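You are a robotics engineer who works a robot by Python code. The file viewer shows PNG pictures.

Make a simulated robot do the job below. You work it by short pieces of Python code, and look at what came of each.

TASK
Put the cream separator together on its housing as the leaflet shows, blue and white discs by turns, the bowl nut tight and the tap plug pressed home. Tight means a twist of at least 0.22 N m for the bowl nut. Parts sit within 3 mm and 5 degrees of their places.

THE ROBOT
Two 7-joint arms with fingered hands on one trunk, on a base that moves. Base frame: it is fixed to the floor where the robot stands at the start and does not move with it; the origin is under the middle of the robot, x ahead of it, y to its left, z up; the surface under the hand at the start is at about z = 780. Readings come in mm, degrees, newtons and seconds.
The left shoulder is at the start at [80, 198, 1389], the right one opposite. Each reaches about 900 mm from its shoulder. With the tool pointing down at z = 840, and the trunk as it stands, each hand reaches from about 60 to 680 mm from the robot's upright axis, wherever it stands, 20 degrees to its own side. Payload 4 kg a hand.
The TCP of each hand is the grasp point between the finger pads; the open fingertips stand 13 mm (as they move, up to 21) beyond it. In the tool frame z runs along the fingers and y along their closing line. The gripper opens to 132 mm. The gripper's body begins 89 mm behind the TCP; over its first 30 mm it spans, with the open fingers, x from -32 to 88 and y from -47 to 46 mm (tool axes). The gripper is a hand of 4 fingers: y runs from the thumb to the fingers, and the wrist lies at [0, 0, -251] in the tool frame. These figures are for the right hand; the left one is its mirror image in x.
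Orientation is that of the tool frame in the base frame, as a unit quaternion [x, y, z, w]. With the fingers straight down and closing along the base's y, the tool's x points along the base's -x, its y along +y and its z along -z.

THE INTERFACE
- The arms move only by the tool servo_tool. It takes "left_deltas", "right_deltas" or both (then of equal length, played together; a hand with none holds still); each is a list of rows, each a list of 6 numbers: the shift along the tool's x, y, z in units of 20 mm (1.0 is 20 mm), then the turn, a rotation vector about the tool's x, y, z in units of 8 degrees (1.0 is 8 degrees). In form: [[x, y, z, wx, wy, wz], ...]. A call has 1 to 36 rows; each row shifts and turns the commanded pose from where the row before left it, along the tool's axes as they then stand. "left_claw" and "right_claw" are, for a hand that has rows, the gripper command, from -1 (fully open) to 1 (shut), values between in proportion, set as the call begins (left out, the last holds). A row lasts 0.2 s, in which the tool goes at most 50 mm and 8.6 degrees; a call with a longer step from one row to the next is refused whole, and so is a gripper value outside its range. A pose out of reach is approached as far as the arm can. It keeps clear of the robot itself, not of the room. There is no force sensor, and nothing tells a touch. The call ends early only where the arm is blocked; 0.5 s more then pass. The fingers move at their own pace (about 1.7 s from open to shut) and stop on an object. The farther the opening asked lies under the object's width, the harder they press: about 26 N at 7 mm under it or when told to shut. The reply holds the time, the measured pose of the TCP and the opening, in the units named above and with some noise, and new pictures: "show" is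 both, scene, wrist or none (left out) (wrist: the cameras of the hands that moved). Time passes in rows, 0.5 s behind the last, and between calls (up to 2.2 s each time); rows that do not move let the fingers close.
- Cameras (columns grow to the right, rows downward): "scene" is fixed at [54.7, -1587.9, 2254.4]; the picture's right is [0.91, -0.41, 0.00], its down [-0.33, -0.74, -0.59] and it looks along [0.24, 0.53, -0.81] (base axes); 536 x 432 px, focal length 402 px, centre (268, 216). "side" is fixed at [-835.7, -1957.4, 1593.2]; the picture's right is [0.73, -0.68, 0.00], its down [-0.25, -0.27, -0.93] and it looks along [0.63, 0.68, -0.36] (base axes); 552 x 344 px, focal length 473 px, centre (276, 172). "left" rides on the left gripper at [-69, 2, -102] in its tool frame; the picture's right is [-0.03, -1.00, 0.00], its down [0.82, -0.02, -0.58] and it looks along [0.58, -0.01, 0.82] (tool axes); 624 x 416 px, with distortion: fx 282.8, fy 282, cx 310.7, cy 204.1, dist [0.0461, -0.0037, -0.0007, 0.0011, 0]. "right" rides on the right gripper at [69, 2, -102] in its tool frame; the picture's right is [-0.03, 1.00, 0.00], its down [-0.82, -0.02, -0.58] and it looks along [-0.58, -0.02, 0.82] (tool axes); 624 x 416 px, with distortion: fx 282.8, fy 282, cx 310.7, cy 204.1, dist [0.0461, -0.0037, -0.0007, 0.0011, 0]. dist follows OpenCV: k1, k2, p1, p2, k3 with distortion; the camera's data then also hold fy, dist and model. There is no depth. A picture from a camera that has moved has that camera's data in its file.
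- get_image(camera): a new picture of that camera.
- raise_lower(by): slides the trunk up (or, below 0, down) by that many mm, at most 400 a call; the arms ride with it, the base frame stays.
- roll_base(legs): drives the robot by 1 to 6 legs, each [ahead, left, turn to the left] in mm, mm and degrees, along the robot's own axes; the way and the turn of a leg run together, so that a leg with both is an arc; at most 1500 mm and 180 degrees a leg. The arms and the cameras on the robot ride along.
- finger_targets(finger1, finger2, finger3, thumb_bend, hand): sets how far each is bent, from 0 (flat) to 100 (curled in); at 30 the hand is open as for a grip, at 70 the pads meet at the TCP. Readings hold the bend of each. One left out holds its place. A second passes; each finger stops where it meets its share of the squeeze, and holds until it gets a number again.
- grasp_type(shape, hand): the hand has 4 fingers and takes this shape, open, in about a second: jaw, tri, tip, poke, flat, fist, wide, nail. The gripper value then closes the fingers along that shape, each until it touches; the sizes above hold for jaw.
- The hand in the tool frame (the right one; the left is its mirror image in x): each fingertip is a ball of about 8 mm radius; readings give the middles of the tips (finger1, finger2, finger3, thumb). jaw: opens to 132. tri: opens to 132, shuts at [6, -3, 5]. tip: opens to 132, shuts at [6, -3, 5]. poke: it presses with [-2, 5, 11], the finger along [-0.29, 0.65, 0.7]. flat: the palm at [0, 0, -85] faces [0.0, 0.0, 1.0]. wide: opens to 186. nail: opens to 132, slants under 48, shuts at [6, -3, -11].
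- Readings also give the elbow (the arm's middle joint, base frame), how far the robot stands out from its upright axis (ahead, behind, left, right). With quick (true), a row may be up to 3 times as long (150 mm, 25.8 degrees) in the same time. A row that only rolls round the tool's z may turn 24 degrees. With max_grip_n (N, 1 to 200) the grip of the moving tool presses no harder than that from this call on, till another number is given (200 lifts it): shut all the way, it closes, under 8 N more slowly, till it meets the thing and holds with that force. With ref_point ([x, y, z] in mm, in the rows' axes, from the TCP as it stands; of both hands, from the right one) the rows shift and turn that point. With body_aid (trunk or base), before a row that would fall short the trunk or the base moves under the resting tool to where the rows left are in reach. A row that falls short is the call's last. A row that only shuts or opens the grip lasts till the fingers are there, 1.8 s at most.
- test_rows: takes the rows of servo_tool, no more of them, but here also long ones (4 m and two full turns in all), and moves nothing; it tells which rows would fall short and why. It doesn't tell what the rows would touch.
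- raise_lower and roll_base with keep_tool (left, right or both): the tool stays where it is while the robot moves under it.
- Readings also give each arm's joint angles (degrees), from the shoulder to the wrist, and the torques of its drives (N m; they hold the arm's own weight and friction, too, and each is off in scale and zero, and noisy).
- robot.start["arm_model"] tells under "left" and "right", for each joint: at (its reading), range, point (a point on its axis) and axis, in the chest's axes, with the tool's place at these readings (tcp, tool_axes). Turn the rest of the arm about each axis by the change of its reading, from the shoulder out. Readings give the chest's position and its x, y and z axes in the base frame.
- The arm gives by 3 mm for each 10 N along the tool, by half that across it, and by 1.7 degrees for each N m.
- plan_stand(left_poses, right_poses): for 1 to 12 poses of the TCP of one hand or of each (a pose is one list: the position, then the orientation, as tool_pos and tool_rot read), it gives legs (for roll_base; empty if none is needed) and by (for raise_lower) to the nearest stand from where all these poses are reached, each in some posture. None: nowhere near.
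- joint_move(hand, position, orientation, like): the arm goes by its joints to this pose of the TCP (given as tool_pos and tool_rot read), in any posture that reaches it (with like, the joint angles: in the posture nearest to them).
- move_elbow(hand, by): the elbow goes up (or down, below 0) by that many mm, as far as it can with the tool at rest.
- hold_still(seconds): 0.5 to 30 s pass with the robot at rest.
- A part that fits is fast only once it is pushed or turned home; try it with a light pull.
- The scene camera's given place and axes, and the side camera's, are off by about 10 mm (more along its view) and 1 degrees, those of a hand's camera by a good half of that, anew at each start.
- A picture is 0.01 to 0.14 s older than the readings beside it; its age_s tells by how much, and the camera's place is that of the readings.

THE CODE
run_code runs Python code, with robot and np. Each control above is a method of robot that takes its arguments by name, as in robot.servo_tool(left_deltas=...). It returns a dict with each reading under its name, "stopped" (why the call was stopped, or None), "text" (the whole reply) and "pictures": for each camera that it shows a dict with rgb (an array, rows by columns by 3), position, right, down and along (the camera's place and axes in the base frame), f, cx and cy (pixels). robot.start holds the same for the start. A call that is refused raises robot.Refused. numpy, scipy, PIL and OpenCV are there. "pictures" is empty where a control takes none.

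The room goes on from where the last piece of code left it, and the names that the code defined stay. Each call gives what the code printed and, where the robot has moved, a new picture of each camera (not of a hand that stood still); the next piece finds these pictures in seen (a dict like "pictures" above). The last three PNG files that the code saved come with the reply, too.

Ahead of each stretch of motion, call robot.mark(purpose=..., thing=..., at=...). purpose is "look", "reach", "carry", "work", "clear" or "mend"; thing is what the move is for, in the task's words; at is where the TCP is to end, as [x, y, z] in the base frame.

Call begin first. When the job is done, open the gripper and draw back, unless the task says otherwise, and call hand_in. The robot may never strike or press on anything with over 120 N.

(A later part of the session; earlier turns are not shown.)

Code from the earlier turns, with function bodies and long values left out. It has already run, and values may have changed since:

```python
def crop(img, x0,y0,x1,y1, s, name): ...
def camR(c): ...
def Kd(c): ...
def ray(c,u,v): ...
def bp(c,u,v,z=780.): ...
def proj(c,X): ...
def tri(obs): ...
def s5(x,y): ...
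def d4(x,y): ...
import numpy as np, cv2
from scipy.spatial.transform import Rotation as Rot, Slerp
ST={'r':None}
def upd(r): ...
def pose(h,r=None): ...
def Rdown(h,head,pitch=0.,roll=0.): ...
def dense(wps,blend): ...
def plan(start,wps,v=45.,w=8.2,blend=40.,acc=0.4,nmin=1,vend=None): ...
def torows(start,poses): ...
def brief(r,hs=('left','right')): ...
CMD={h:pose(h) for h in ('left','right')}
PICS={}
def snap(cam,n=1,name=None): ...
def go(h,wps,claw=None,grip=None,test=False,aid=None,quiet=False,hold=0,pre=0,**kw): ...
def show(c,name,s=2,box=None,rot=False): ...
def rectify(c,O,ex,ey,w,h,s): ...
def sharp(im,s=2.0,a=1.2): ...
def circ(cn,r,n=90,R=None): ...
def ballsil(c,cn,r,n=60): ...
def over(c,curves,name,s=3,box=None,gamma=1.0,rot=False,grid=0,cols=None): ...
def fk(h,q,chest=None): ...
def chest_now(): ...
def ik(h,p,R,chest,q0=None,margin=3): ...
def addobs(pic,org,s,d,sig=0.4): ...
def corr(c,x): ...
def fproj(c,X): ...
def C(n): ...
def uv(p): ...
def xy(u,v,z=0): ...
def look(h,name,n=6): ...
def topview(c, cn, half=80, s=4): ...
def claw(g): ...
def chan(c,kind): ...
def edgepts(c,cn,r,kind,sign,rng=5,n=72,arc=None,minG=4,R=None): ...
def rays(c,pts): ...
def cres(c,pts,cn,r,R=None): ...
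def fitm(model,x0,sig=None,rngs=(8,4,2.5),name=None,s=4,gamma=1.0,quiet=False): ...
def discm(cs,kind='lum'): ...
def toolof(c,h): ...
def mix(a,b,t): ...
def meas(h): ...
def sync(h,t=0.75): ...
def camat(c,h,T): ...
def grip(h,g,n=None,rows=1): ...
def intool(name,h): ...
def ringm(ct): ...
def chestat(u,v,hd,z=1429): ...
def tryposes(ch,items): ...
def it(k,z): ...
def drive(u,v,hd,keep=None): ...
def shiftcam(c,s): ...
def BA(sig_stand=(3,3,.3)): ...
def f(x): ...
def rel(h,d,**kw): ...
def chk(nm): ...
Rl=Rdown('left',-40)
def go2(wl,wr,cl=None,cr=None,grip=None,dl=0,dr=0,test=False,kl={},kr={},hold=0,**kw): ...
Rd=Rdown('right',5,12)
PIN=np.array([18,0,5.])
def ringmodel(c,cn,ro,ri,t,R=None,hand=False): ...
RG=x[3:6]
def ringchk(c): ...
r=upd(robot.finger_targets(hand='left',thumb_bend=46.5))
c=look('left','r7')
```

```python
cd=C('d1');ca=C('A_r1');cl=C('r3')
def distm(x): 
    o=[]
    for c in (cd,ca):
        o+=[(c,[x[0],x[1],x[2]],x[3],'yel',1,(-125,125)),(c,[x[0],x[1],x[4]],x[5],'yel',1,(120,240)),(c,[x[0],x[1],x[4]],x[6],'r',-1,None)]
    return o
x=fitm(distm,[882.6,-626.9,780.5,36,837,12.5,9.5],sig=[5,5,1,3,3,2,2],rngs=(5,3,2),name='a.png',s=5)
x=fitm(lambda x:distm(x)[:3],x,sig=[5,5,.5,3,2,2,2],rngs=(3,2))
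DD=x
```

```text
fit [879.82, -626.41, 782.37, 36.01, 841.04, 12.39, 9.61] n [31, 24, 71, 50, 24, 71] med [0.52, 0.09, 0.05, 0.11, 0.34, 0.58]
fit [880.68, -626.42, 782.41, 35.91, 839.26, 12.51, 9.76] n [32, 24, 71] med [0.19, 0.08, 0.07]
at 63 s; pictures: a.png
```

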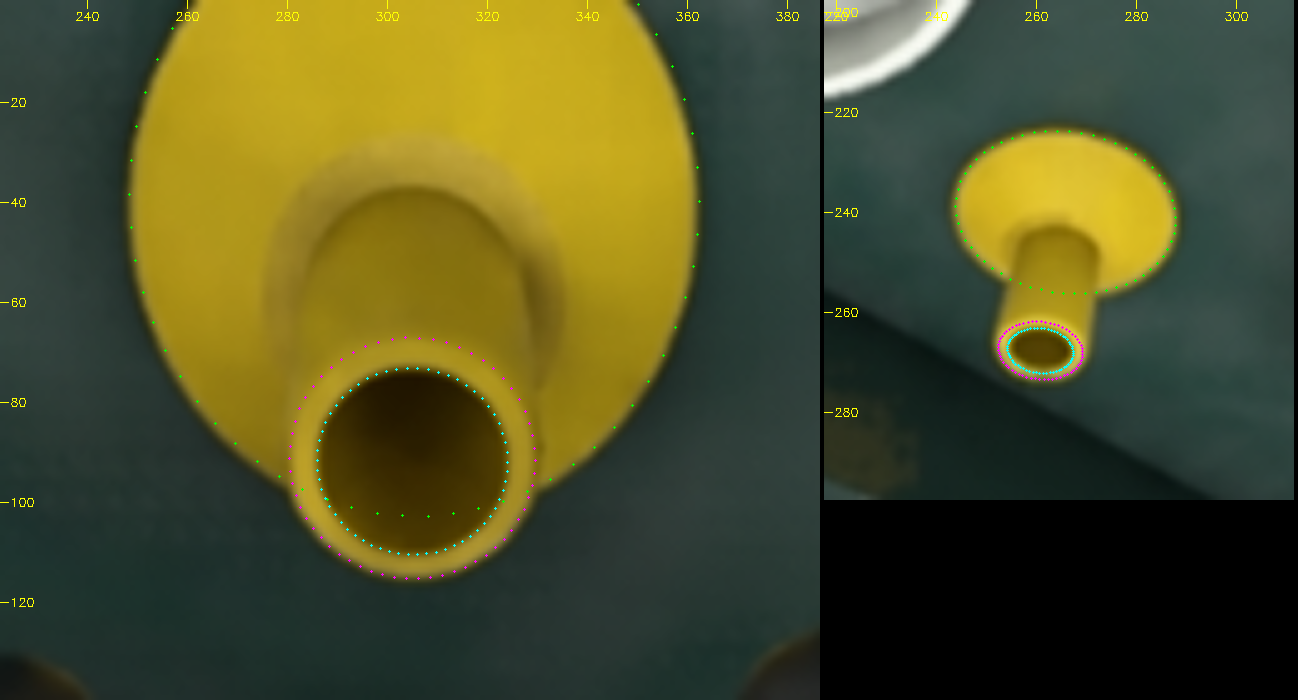

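```python
T=toolof(PICS['d1'],'right');CMD['right']=mix(CMD['right'],T,.6)
DI=np.array([880.6,-626.4,0])
p=CMD['left'][0]
wl=[([p[0]+1,p[1]+2,1052],Rl),([495,-370,1054],Rdown('left',-60)),([500,-235,1035],Rdown('left',-95))]
wr=[(DI+[0,0,822]-Rd.apply(PIN),Rd)]
if go2(wl,wr,dl=2,test=True,blend=[12,50],kr={'v':20}):
    robot.mark(purpose='reach',thing='distributor',at=wr[0][0].tolist())
    go2(wl,wr,dl=2,dr=4,cl=claw(108),blend=[12,50],kr={'v':20})
    c=look('right','d2');cl=look('left','L1');ct=intool('d2','right')
    T=toolof(PICS['d2'],'right')
    x=fitm(lambda x:[(c,[x[0],x[1],x[2]],12.5,'yel',1,(120,240)),(c,[x[0],x[1],x[2]],9.7,'r',-1,None),(c,[x[0],x[1],x[2]-57],36,'yel',1,(-100,100))],[880.6,-626.4,839.3],sig=[5,5,2],rngs=(6,3,2),name='a.png')
    print(T[1].inv().apply(np.array([x[0],x[1],x[2]-17.3])-T[0]))
    show(cl,'b.png',4,(200,230,420,416),rot=True)
```

```text
14 every row is in reach
left fingertips at the last pose, as now bent (base frame): [[442.0, -211.0, 1030.0], [441.0, -247.0, 1029.0], [553.0, -257.0, 1030.0], [553.0, -221.0, 1029.0]]
right fingertips at the last pose, as now bent (base frame): [[878.0, -593.0, 824.0], [914.0, -591.0, 831.0], [919.0, -656.0, 831.0], [884.0, -660.0, 824.0]]
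rows 14 [array([-0.5, -1.5,  0.6]), array([ 0.7 , -0.04,  1.37])]
t 67.1 stopped None base [211.5, -578.9, 18.5]
 left pos [ 499.5 -236.5 1035.6] z-axis [0.0, 0.003, -1.0] gap 107.2 bend [38.0, 37.0, 37.0, 37.0] J [6.7, -48.4, 87.6, 71.8, 122.9, 144.0, -86.7]
   tq [-0.14, 3.39, 10.48, 6.23, 0.32, 0.04, 0.05]
 right pos [ 897.8 -625.   832. ] z-axis [0.208, 0.022, -0.978] gap 51.6 bend [55.0, 55.0, 55.0, 54.0] J [6.0, 27.8, 16.0, 32.8, 157.2, 76.0, 76.5]
   tq [-0.32, 16.34, 9.8, 6.84, 0.02, -0.34, -0.05]
fit [881.29, -625.47, 840.42] n [24, 71, 40] med [0.18, 0.25, 0.11]
[17.29 -0.14  4.42]
at 67 s; pictures: scene, right, left, side, a.png, b.png
```

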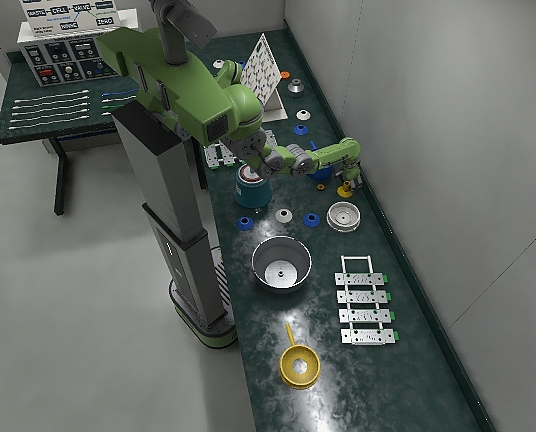

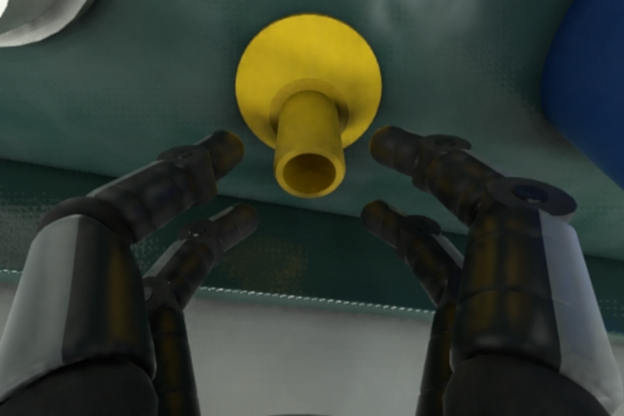

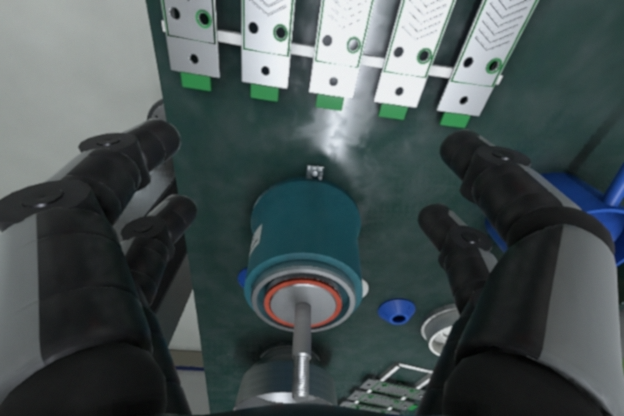

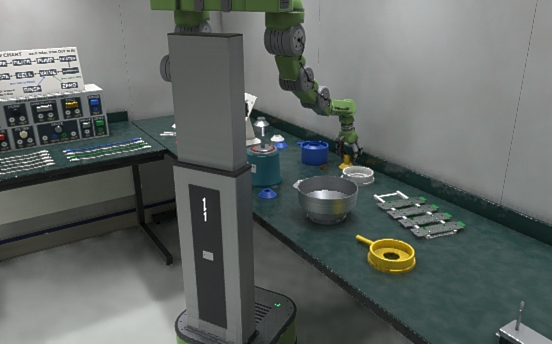

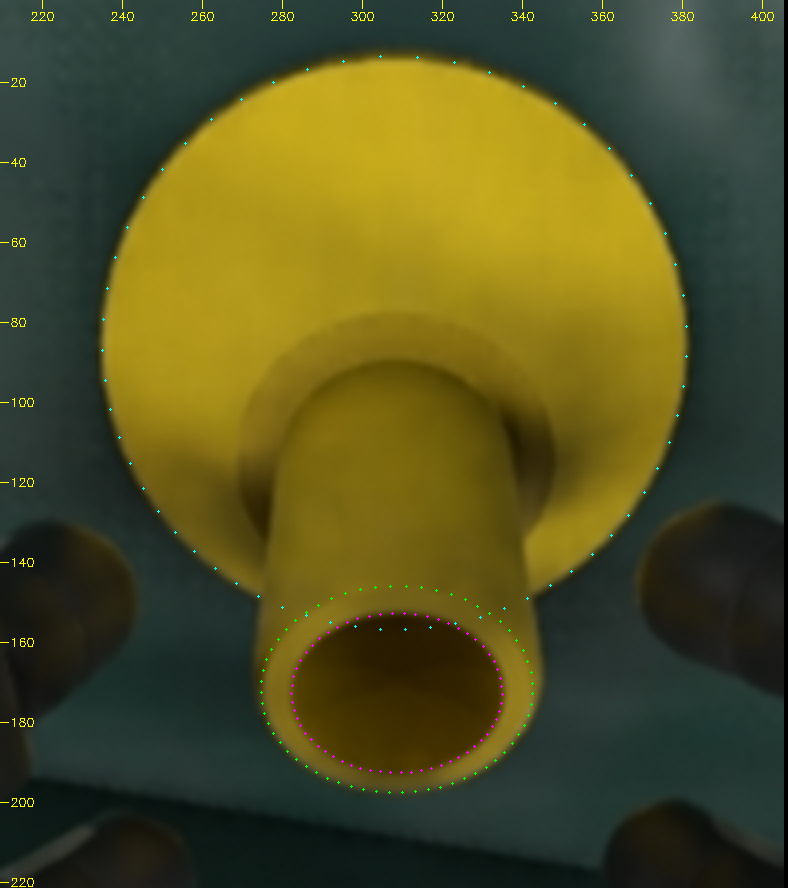

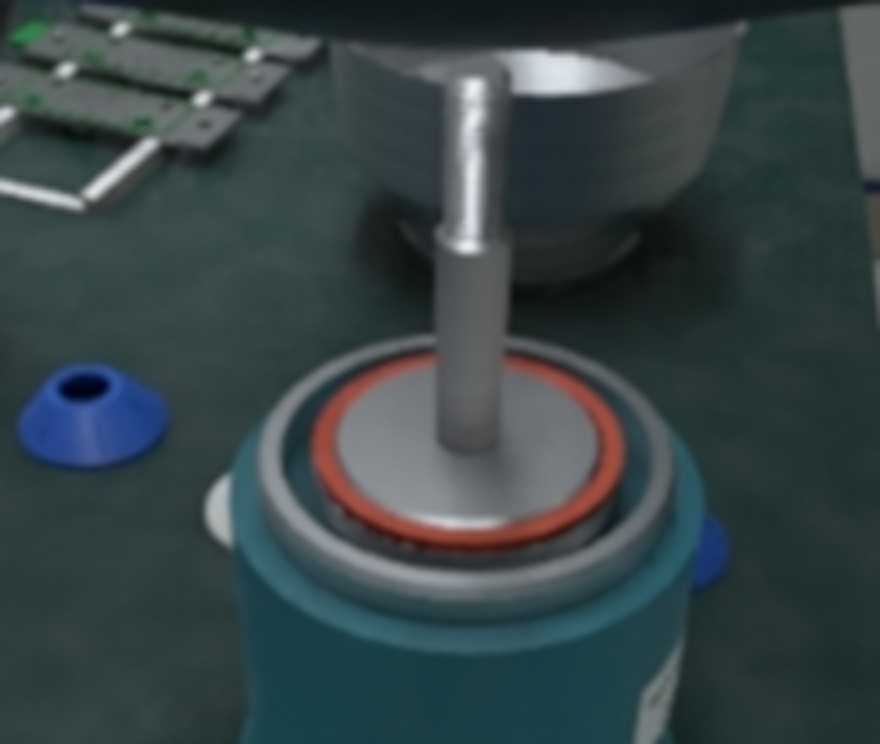

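```python
r=grip('right',0,16,rows=4)
tp=np.array(r['right_fingertips']);sep=tp[0,1]-tp[3,1]-16;print('pinch',sep)
H=np.array([483.0,-464.3,0])
Rp=Rdown('right',62,12)
sync('right',.3);p=CMD['right'][0]
w=[(p+[-3,0,70],Rd,20),([660,-540,1080],Rdown('right',35,12)),(H+[0,0,1080]-Rp.apply([17.3,0,4.4]),Rp)]
t=go('right',w,test=True,blend=[45,90])
if 17<sep<24 and 'every row' in t['text']:
    robot.mark(purpose='carry',thing='distributor',at=(H+[0,0,976]-Rp.apply(PIN)).tolist())
    go('right',w,blend=[45,90],v=40,hold=2)
    c=look('right','d3');cl=look('left','L2')
    show(c,'a.png',3,(160,0,470,260))
```

```text
t 69.6 stopped None base [211.5, -578.9, 18.5]
 right pos [ 898.  -624.9  831.9] z-axis [0.208, 0.022, -0.978] gap 15.9 bend [62.0, 71.0, 70.0, 62.0] J [6.0, 27.8, 15.9, 32.8, 157.2, 76.0, 76.5]
   tq [0.21, 16.58, 9.91, 6.71, -0.01, -0.27, -0.08]
   tips [[18.0, 21.6, 4.7], [-17.8, 6.4, 5.1], [-18.4, -6.5, 5.9], [18.2, -19.4, 5.1]]
pinch 25.0
16 rows: every row is in reach
right fingertips at the last pose, as now bent (base frame): [[464.0, -454.0, 1080.0], [495.0, -430.0, 1086.0], [506.0, -436.0, 1086.0], [501.0, -474.0, 1080.0]]
at 70 s; pictures: scene, right, side
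```

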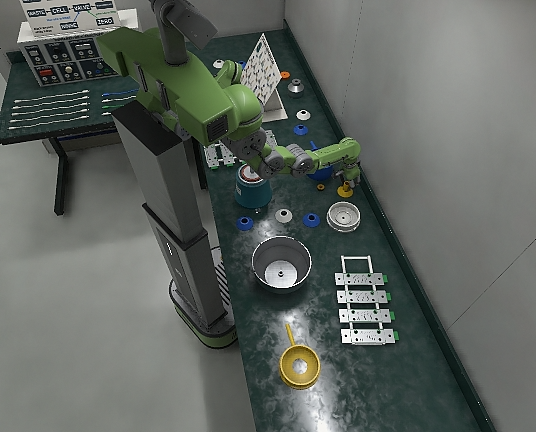

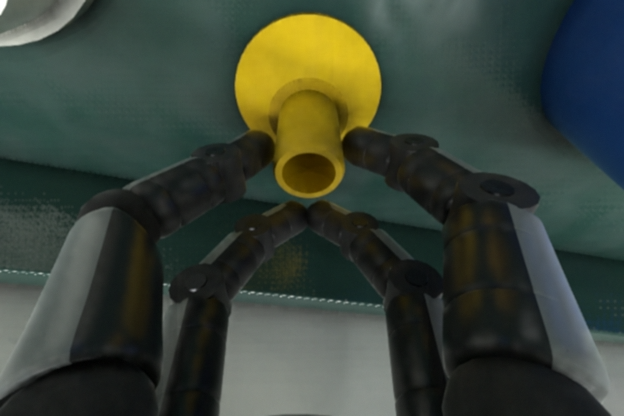

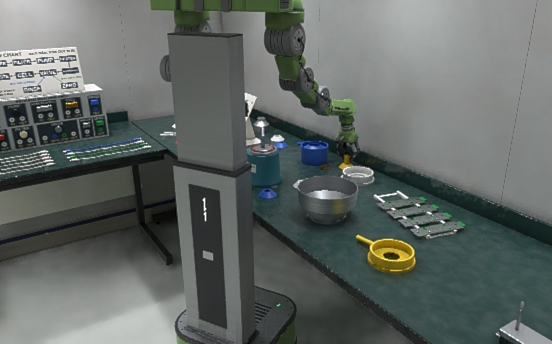

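```python
r=upd(robot.hold_still(seconds=1.0))
tp=np.array(r['right_fingertips']);sep=tp[0,1]-tp[3,1]-16;print('pinch',sep,tp,r['right_bend'])
if 15<sep<23.5:
    robot.mark(purpose='carry',thing='distributor',at=(H+[0,0,976]-Rp.apply(PIN)).tolist())
    go('right',w,blend=[45,90],v=40,hold=2)
    c=look('right','d3');cl=look('left','L2')
    show(c,'a.png',3,(160,0,470,260))
```

```text
pinch 21.299999999999997 [[ 18.9  18.9   4.2]
 [-17.2   3.5   4.4]
 [-18.7  -5.2   5.6]
 [ 18.5 -18.4   3.6]] [64.0, 71.0, 71.0, 63.0]
rows 20 err [ 0.79  0.67 -0.8 ] [-0.02  0.06  0.11]
t 75.2 stopped None base [211.5, -578.9, 18.5]
 right pos [ 491.3 -449.5 1087.1] z-axis [0.096, 0.183, -0.978] gap 14.9 bend [64.0, 71.0, 71.0, 63.0] J [-45.5, -47.0, 80.2, 90.7, 121.3, 145.7, 33.4]
   tq [-0.33, 3.27, 9.9, 6.24, -0.01, -0.18, -0.02]
at 75 s; pictures: scene, right, side, a.png
```

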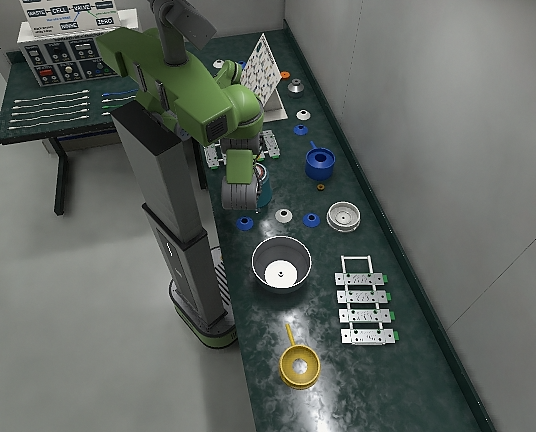

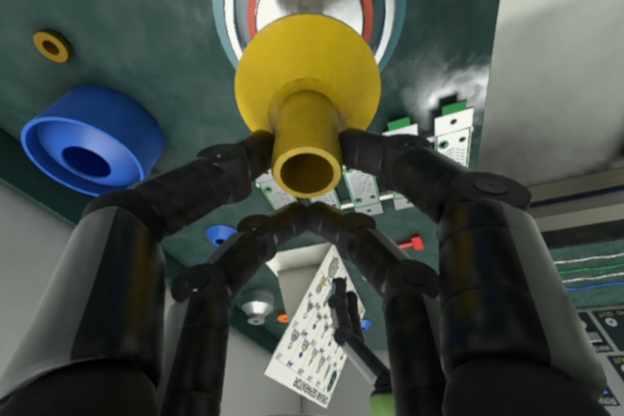

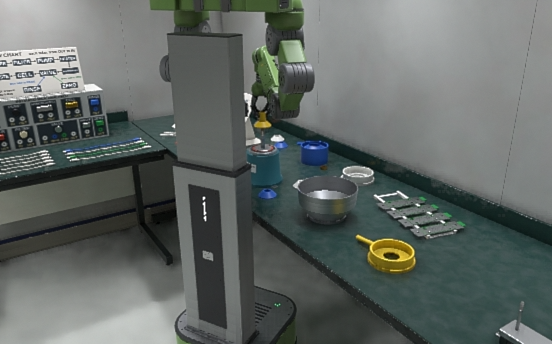

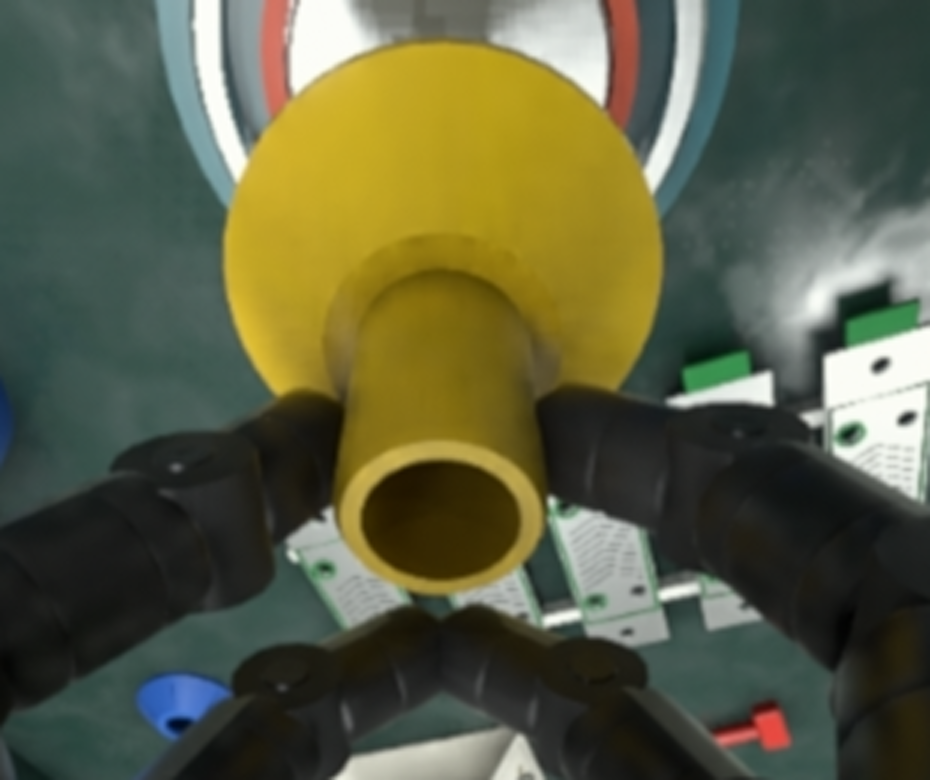

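```python
def tiltR(a,b): return Rot.from_rotvec(np.radians([a,b,0]))
def distfit(c,g):
    def m(x):
        R=tiltR(x[3],x[4]);top=x[:3]+R.apply([0,0,57])
        return [(c,top,12.5,'yel',1,(130,230),R),(c,top,9.7,'r',-1,None,R),(c,x[:3],36,'yel',1,(-110,110),R)]
    return fitm(m,list(g)+[0,0],sig=[5,5,1.5,2,2],rngs=(5,3,2))
def hfit(c,arcs,g=(483,-464.3,932.5),sz=1.5):
    return fitm(lambda x:[(c,x,55.5,'r',-1,arcs)],g,sig=[5,5,sz],rngs=(4,2))
c=C('d3');T=toolof(PICS['d3'],'right')
xd=distfit(c,T[0]+T[1].apply([17.3,0,4.4])-[0,0,39.7])
xh=hfit(c,[(75,118),(242,285)],sz=.7)
print(xd[:3]-xh)
print(distfit(C('d2'),[881.3,-625.5,783.4]))
over(c,[circ(xh,55.5),circ(xd[:3],36),circ(xh+[0,0,2],46.3)],'a.png',4,(190,0,430,220),grid=20)
over(C('L2'),[circ(xh,55.5),circ([xd[0],xd[1],1029],7),circ(xd[:3],36)],'b.png',5,(220,250,400,416),grid=20,rot=True)
```

```text
fit [485.56, -463.38, 1039.56, 0.36, -0.04] n [20, 71, 44] med [0.64, 0.17, 0.18]
fit [484.42, -463.4, 932.68] n [13] med [0.07]
[  1.14   0.01 106.88]
fit [881.3, -625.54, 783.56, -0.12, -0.14] n [20, 71, 44] med [0.24, 0.2, 0.13]
[ 881.3  -625.54  783.56   -0.12   -0.14]
at 75 s; pictures: a.png, b.png
```

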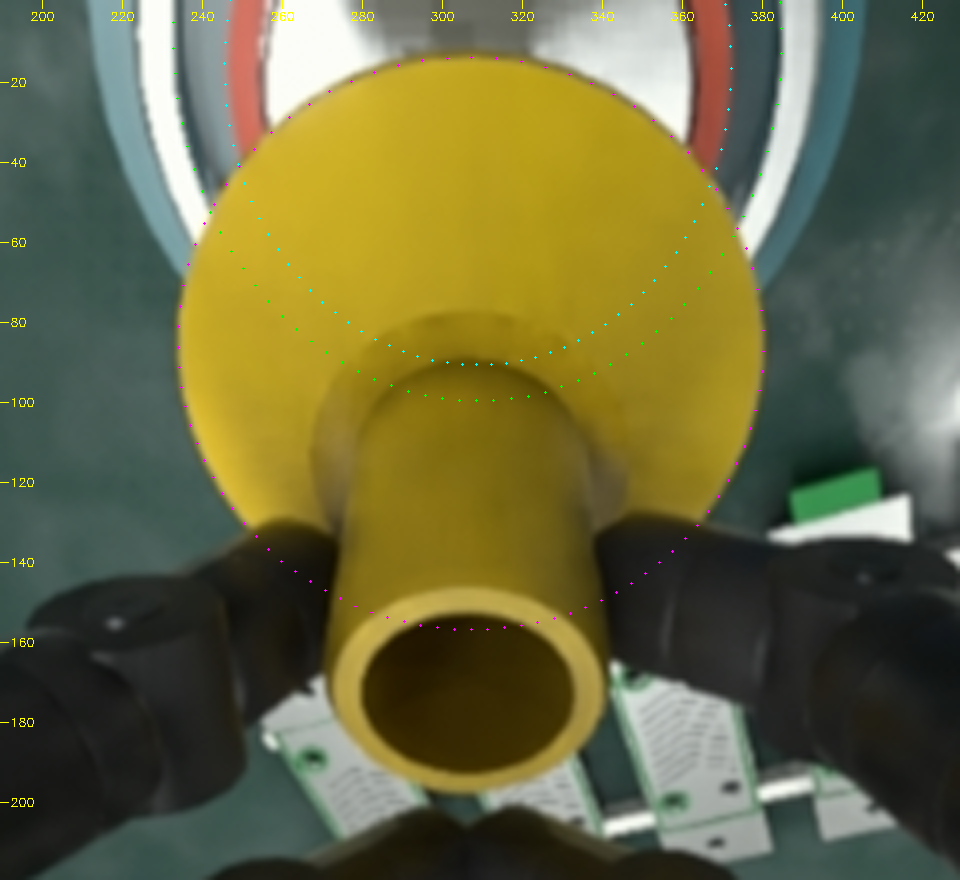

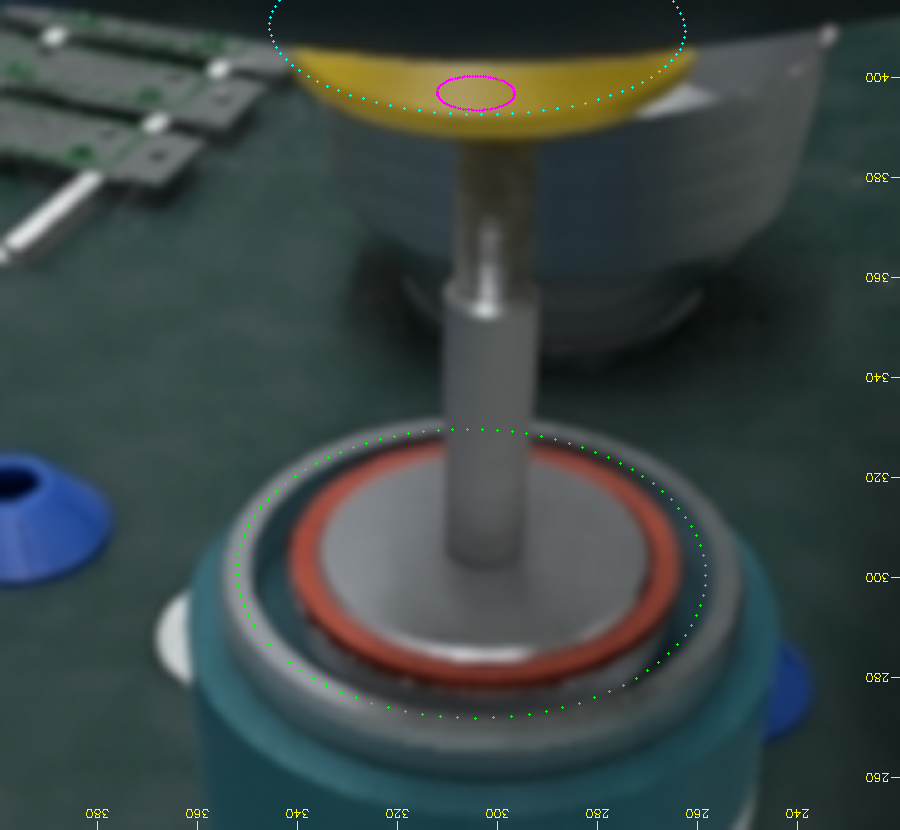

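```python
p,R=CMD['right']
go('right',[(p+[-0.7,0,-8],R,10),(p+[-0.7,0,-100],R,16)],v=16,blend=4,hold=1)
c=look('right','d4');cl=look('left','L3');T=toolof(PICS['d4'],'right')
xd=distfit(c,T[0]+T[1].apply([17.3,0,4.4])-[0,0,39.7])
xh=hfit(c,[(50,110),(250,310)],sz=2)
print(xd[:3]-xh, T[1].inv().apply(xd[:3]+[0,0,39.7]-T[0]))
over(c,[circ(xh,55.5),circ(xd[:3],36)],'a.png',4,(170,0,450,220),grid=20)
over(cl,[],'b.png',5,(220,250,400,416),grid=20,rot=True)
```

```text
rows 10 err [0.79 1.67 0.4 ] [-0.02  0.06  0.11]
t 77.3 stopped None base [211.5, -578.9, 18.5]
 right pos [ 490.6 -448.5  988.3] z-axis [0.096, 0.183, -0.978] gap 15.0 bend [64.0, 71.0, 71.0, 63.0] J [-45.7, -39.2, 56.2, 95.7, 135.5, 125.4, 47.9]
   tq [-0.56, 2.67, 8.63, 7.12, -0.17, -0.23, -0.05]
fit [484.22, -464.36, 938.05, -0.34, 0.05] n [3, 56, 44] med [1.12, 0.39, 0.14]
fit [483.55, -465.07, 932.44] n [24] med [0.08]
[0.67 0.71 5.62] [17.34 -0.9   5.24]
at 77 s; pictures: scene, right, side, a.png, b.png
```

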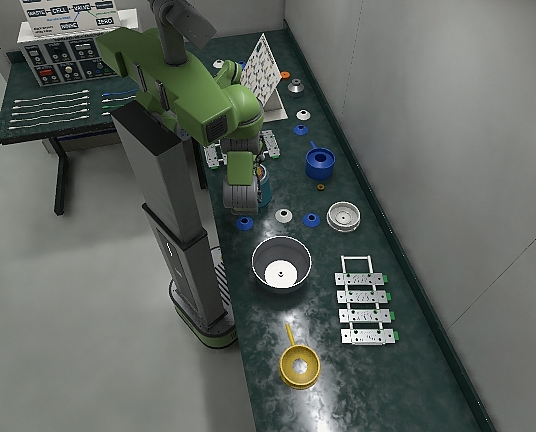

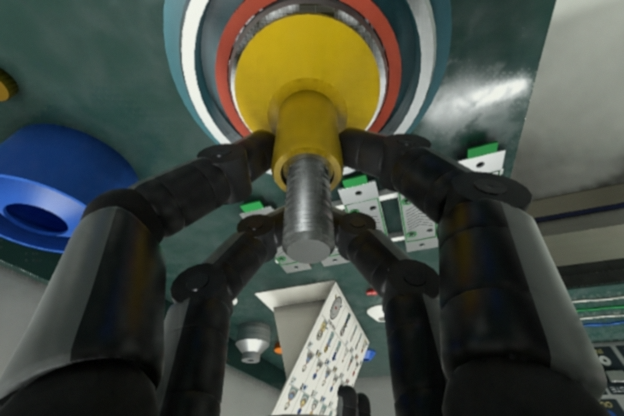

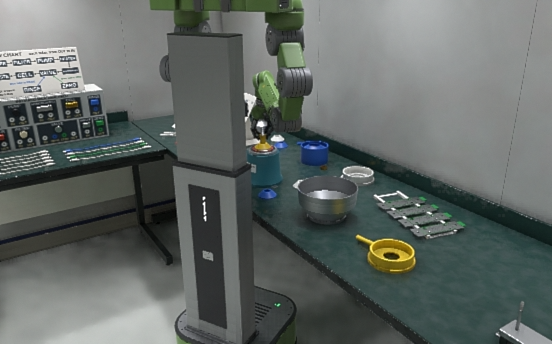

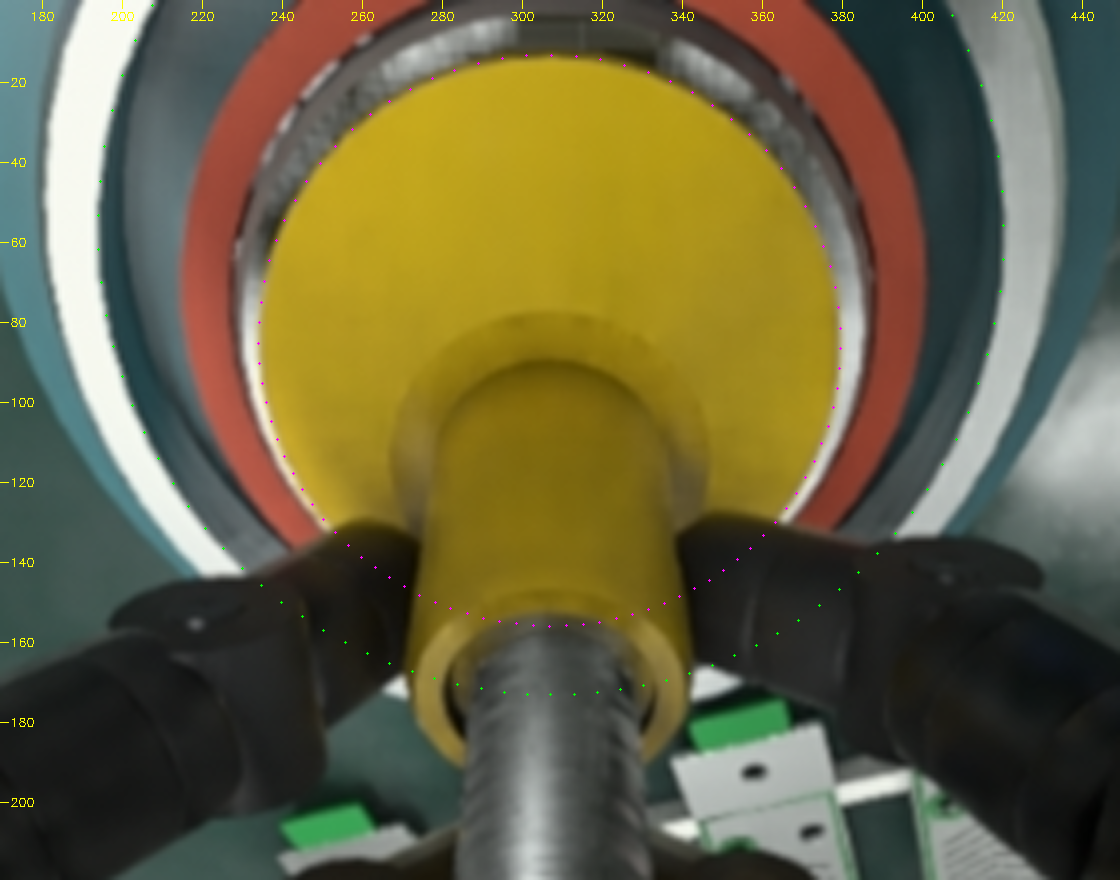

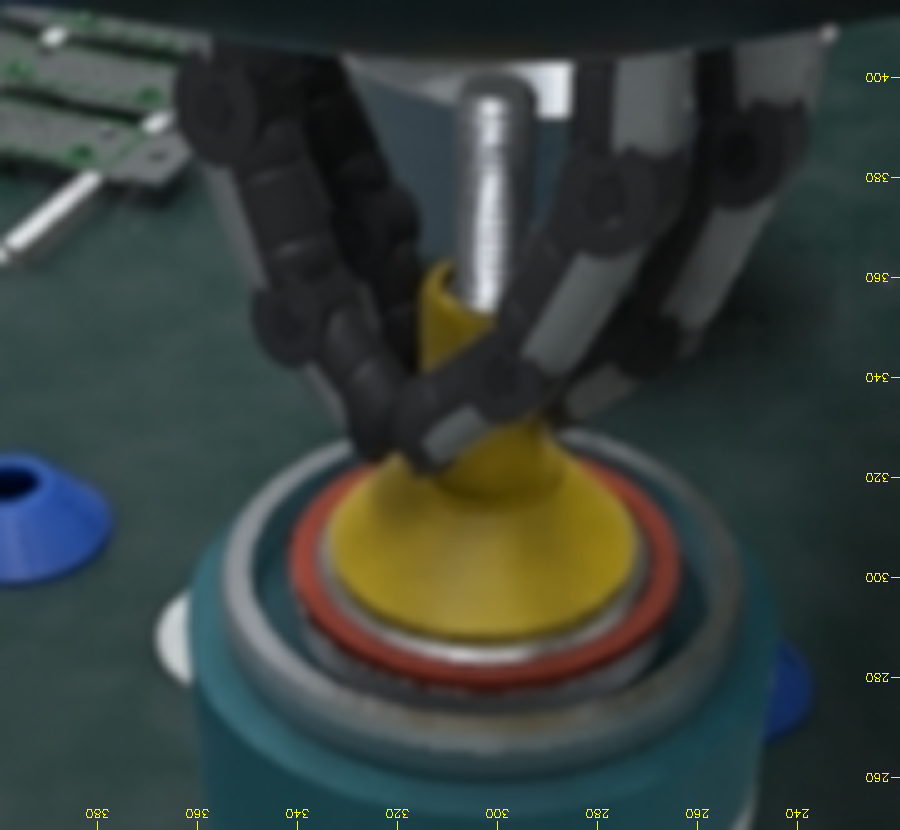

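```python
robot.mark(purpose='clear',thing='distributor',at=[470,-480,1055])
r=upd(robot.grasp_type(shape='jaw',hand='right'))
c=look('right','d5');xh=hfit(c,[(50,110),(250,310)],sz=2);xd=distfit(c,[xh[0],xh[1],937.5]);print(xd[:3]-xh)
cl=C('r1')
def discfit(cs,g,kind,sz=1.0,name=None,free=False,s=4):
    def m(x):
        o=[]
        for c in cs:
            el=np.degrees(np.arctan2(c['position'][2]-x[2],np.hypot(*(c['position'][:2]-x[:2]))))
            o+=[(c,x[:3],38.4,kind,1,None if el>55 else (-100,100)),(c,[x[0],x[1],x[2]+19.3],13.5,'b' if kind=='blue' else 'lum',-1,None if el>50 else (-80,80))]
        return o
    return fitm(m,g,sig=[8,8,sz],name=name,s=s)
b1=discfit([cl],[382.6,-598,780],'blue',name='a.png')
sync('right',.3);p,R=CMD['right']
Rg=Rdown('right',50)
w=[(p+[0,0,66],R),([430,-560,1055],Rdown('right',55,5)),([b1[0],b1[1],980],Rg),([b1[0],b1[1],850],Rg)]
t=go('right',w,test=True,blend=[20,40,60])
if 'every row' in t['text']:
    robot.mark(purpose='reach',thing='blue disc',at=[b1[0],b1[1],793])
    go('right',w,blend=[20,40,60],claw=claw(100),hold=1)
    c=look('right','b1');cl=look('left','L4')
    print(sync('right',.4),ST['r']['right_fingertips'])
    b1=discfit([c],b1,'blue',name='a.png',sz=2)
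    over(cl,[],'b.png',5,(220,250,400,416),grid=20,rot=True)
```

```text
fit [483.44, -462.98, 933.94] n [24] med [0.1]
fit [483.87, -462.39, 941.22, 0.6, -0.4] n [3, 51, 44] med [0.07, 0.18, 0.64]
[0.42 0.58 7.27]
fit [381.63, -602.87, 778.73] n [71, 71] med [0.18, 0.15]
12 rows: every row is in reach
right fingertips at the last pose, as now bent (base frame): [[315.0, -569.0, 845.0], [338.0, -542.0, 845.0], [451.0, -637.0, 846.0], [428.0, -665.0, 846.0]]
rows 13 err [ 2.57  0.67 -0.2 ] [ 0.1  -0.21  0.16]
t 81.5 stopped None base [211.5, -578.9, 18.5]
 right pos [ 384.2 -602.2  849.8] z-axis [0.004, 0.002, -1.0] gap 99.4 bend [40.0, 40.0, 40.0, 40.0] J [-57.4, -47.9, 23.8, 112.9, 145.5, 107.5, 81.5]
   tq [-0.76, -3.26, 3.64, 7.34, 0.08, -0.16, -0.08]
(array([ 2.28, -0.13, -0.81]), array([ 0.05, -0.21,  0.15])) [[18.0, 57.5, 5.3], [-17.8, 57.6, 4.5], [-18.5, -58.7, 6.0], [18.1, -57.7, 5.2]]
fit [384.7, -602.03, 780.47] n [71, 53] med [0.11, 0.22]
at 81 s; pictures: scene, right, side, a.png, b.png
```

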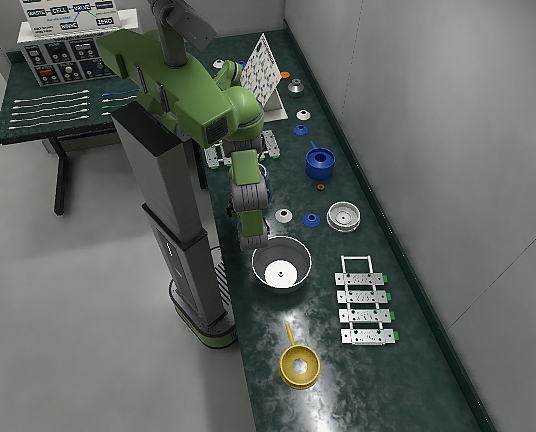

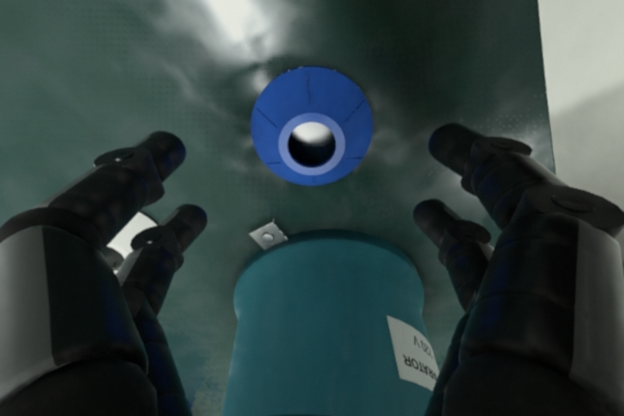

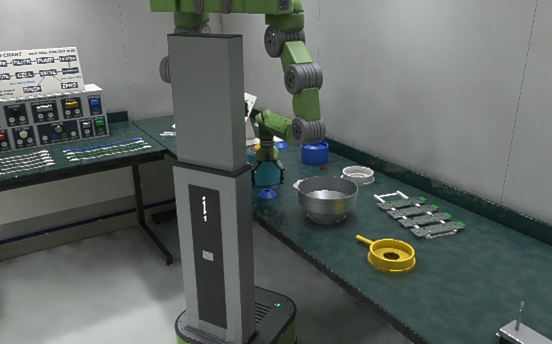

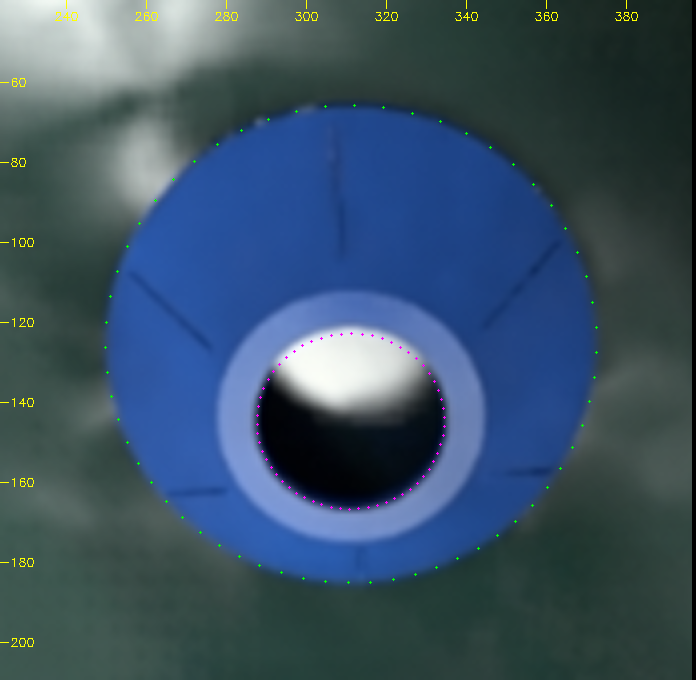

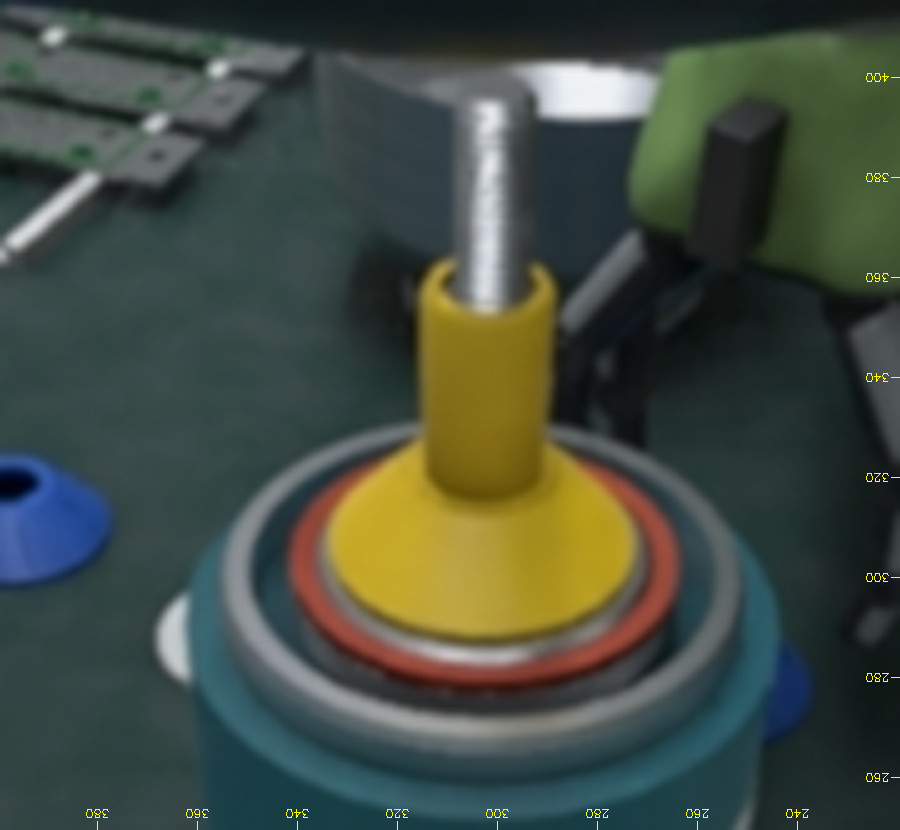

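```python
T=toolof(PICS['b1'],'right');print(T[0]-CMD['right'][0])
d=b1-T[0];p,R=CMD['right']
tgt=np.array([p[0]+d[0],p[1]+d[1],p[2]+d[2]+13.3])
go('right',[(tgt+[0,0,10],Rg,22),(tgt,Rg,6)],v=22,blend=3,claw=claw(80),hold=1)
c=look('right','b2');ct=intool('b2','right')
x=discfit([ct],[0,0,-13.3],'blue',sz=3)
print(ST['r']['right_fingertips'])
over(ct,[circ(x,38.4)]+[ballsil(ct,np.array(t)*[1,-1,-1],8) for t in ST['r']['right_fingertips']],'a.png',4,(150,50,470,280),0.6,grid=20)
```

```text
[ 1.07 -0.88 -1.1 ]
rows 7 err [ 0.47  0.25 -0.38] [ 0.1  -0.21 -0.35]
t 84.0 stopped None base [211.5, -578.9, 18.5]
 right pos [ 384.1 -600.9  794.5] z-axis [0.004, 0.002, -1.0] gap 80.2 bend [46.0, 46.0, 46.0, 46.0] J [-56.9, -42.4, 18.1, 104.7, 150.7, 96.2, 86.7]
   tq [-0.44, -1.78, 3.54, 6.41, -0.04, 0.0, -0.04]
fit [-0.36, -0.7, -12.66] n [71, 69] med [0.16, 0.65]
[[17.4, 47.2, 4.4], [-18.5, 47.9, 5.1], [-17.8, -47.6, 4.8], [17.9, -48.2, 4.5]]
at 84 s; pictures: scene, right, side, a.png
```

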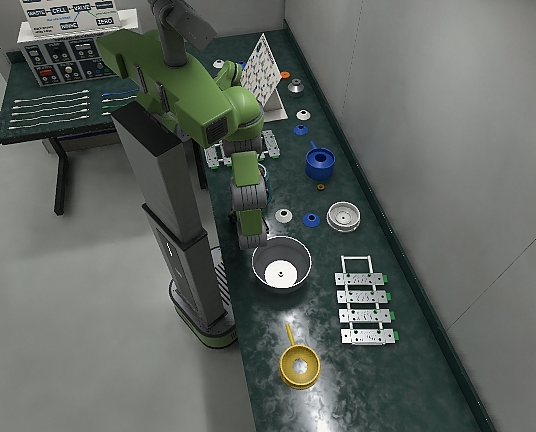

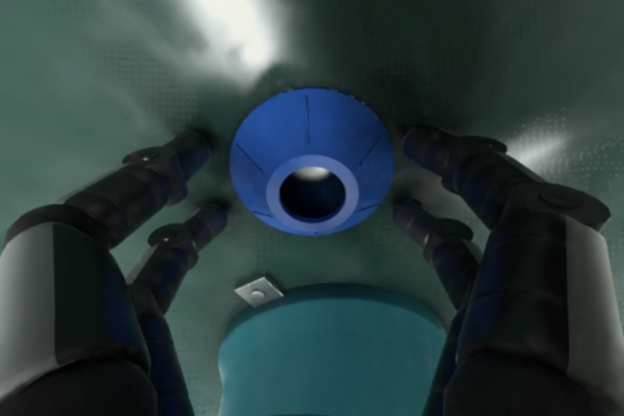

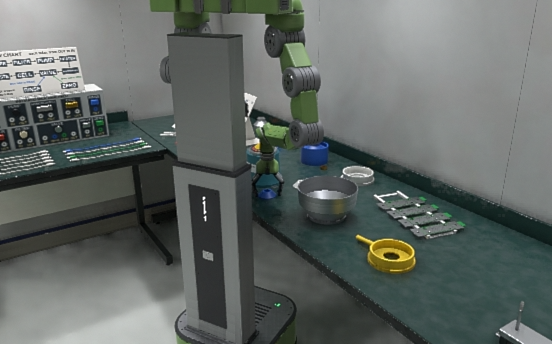

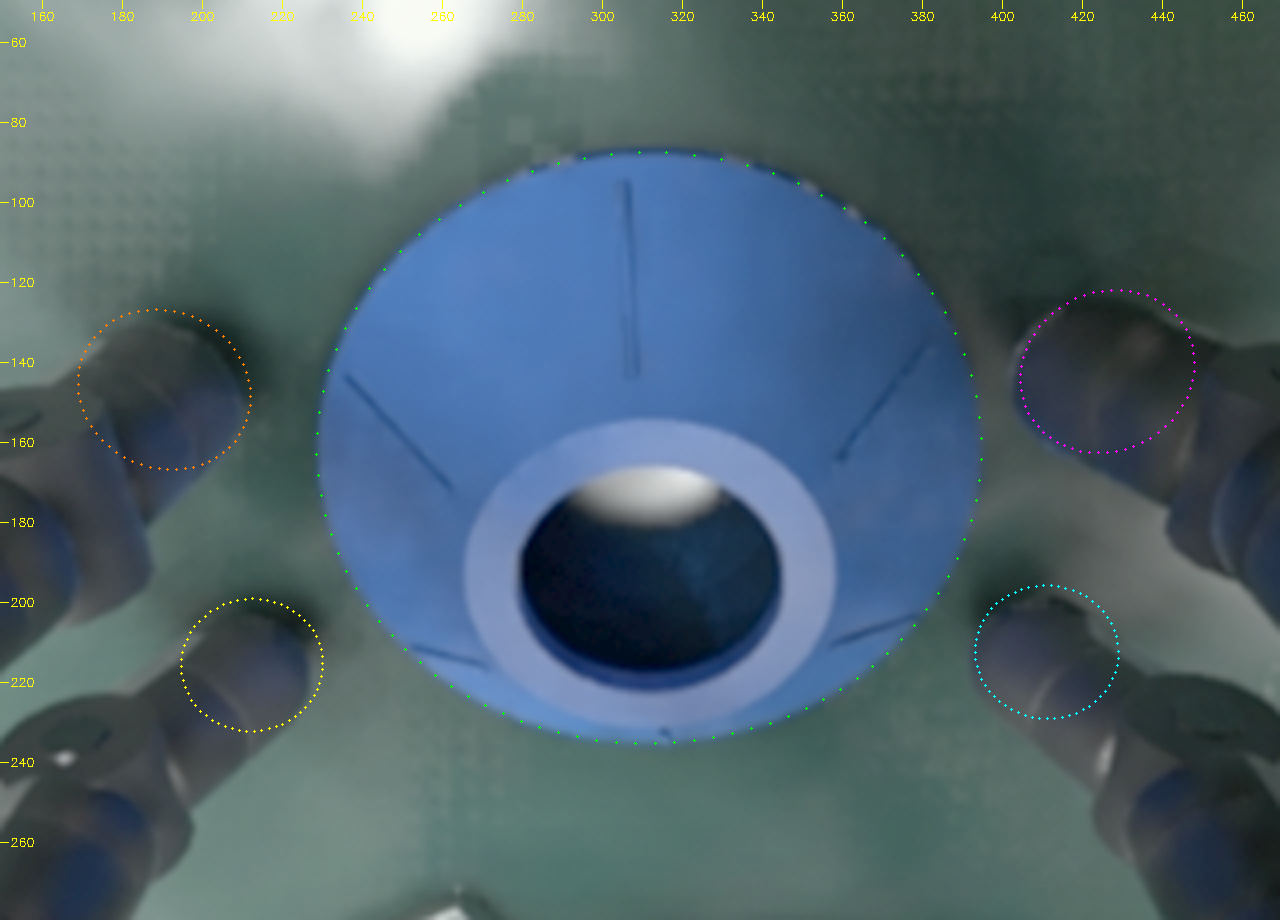

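```python
r=grip('right',0,8,rows=5)
c=look('right','b3');ct=intool('b3','right')
x=discfit([ct],[0,0,-13.3],'blue',sz=3)
over(ct,[circ(x,38.4)]+[ballsil(ct,np.array(t)*[1,-1,-1],8) for t in ST['r']['right_fingertips']],'a.png',4,(150,50,470,280),0.6,grid=20)
```

```text
t 86.0 stopped None base [211.5, -578.9, 18.5]
 right pos [ 384.  -600.6  795. ] z-axis [0.004, 0.002, -1.0] gap 53.2 bend [54.0, 54.0, 55.0, 54.0] J [-57.0, -42.4, 18.1, 104.8, 150.6, 96.4, 86.7]
   tq [-0.22, -2.35, 2.62, 6.5, 0.0, -0.06, -0.04]
   tips [[18.1, 35.3, 5.3], [-18.4, 34.7, 4.5], [-18.0, -32.4, 5.1], [18.1, -33.5, 4.6]]
fit [-0.41, 1.01, -12.91] n [56, 71] med [0.2, 0.57]
at 86 s; pictures: scene, right, side, a.png
```

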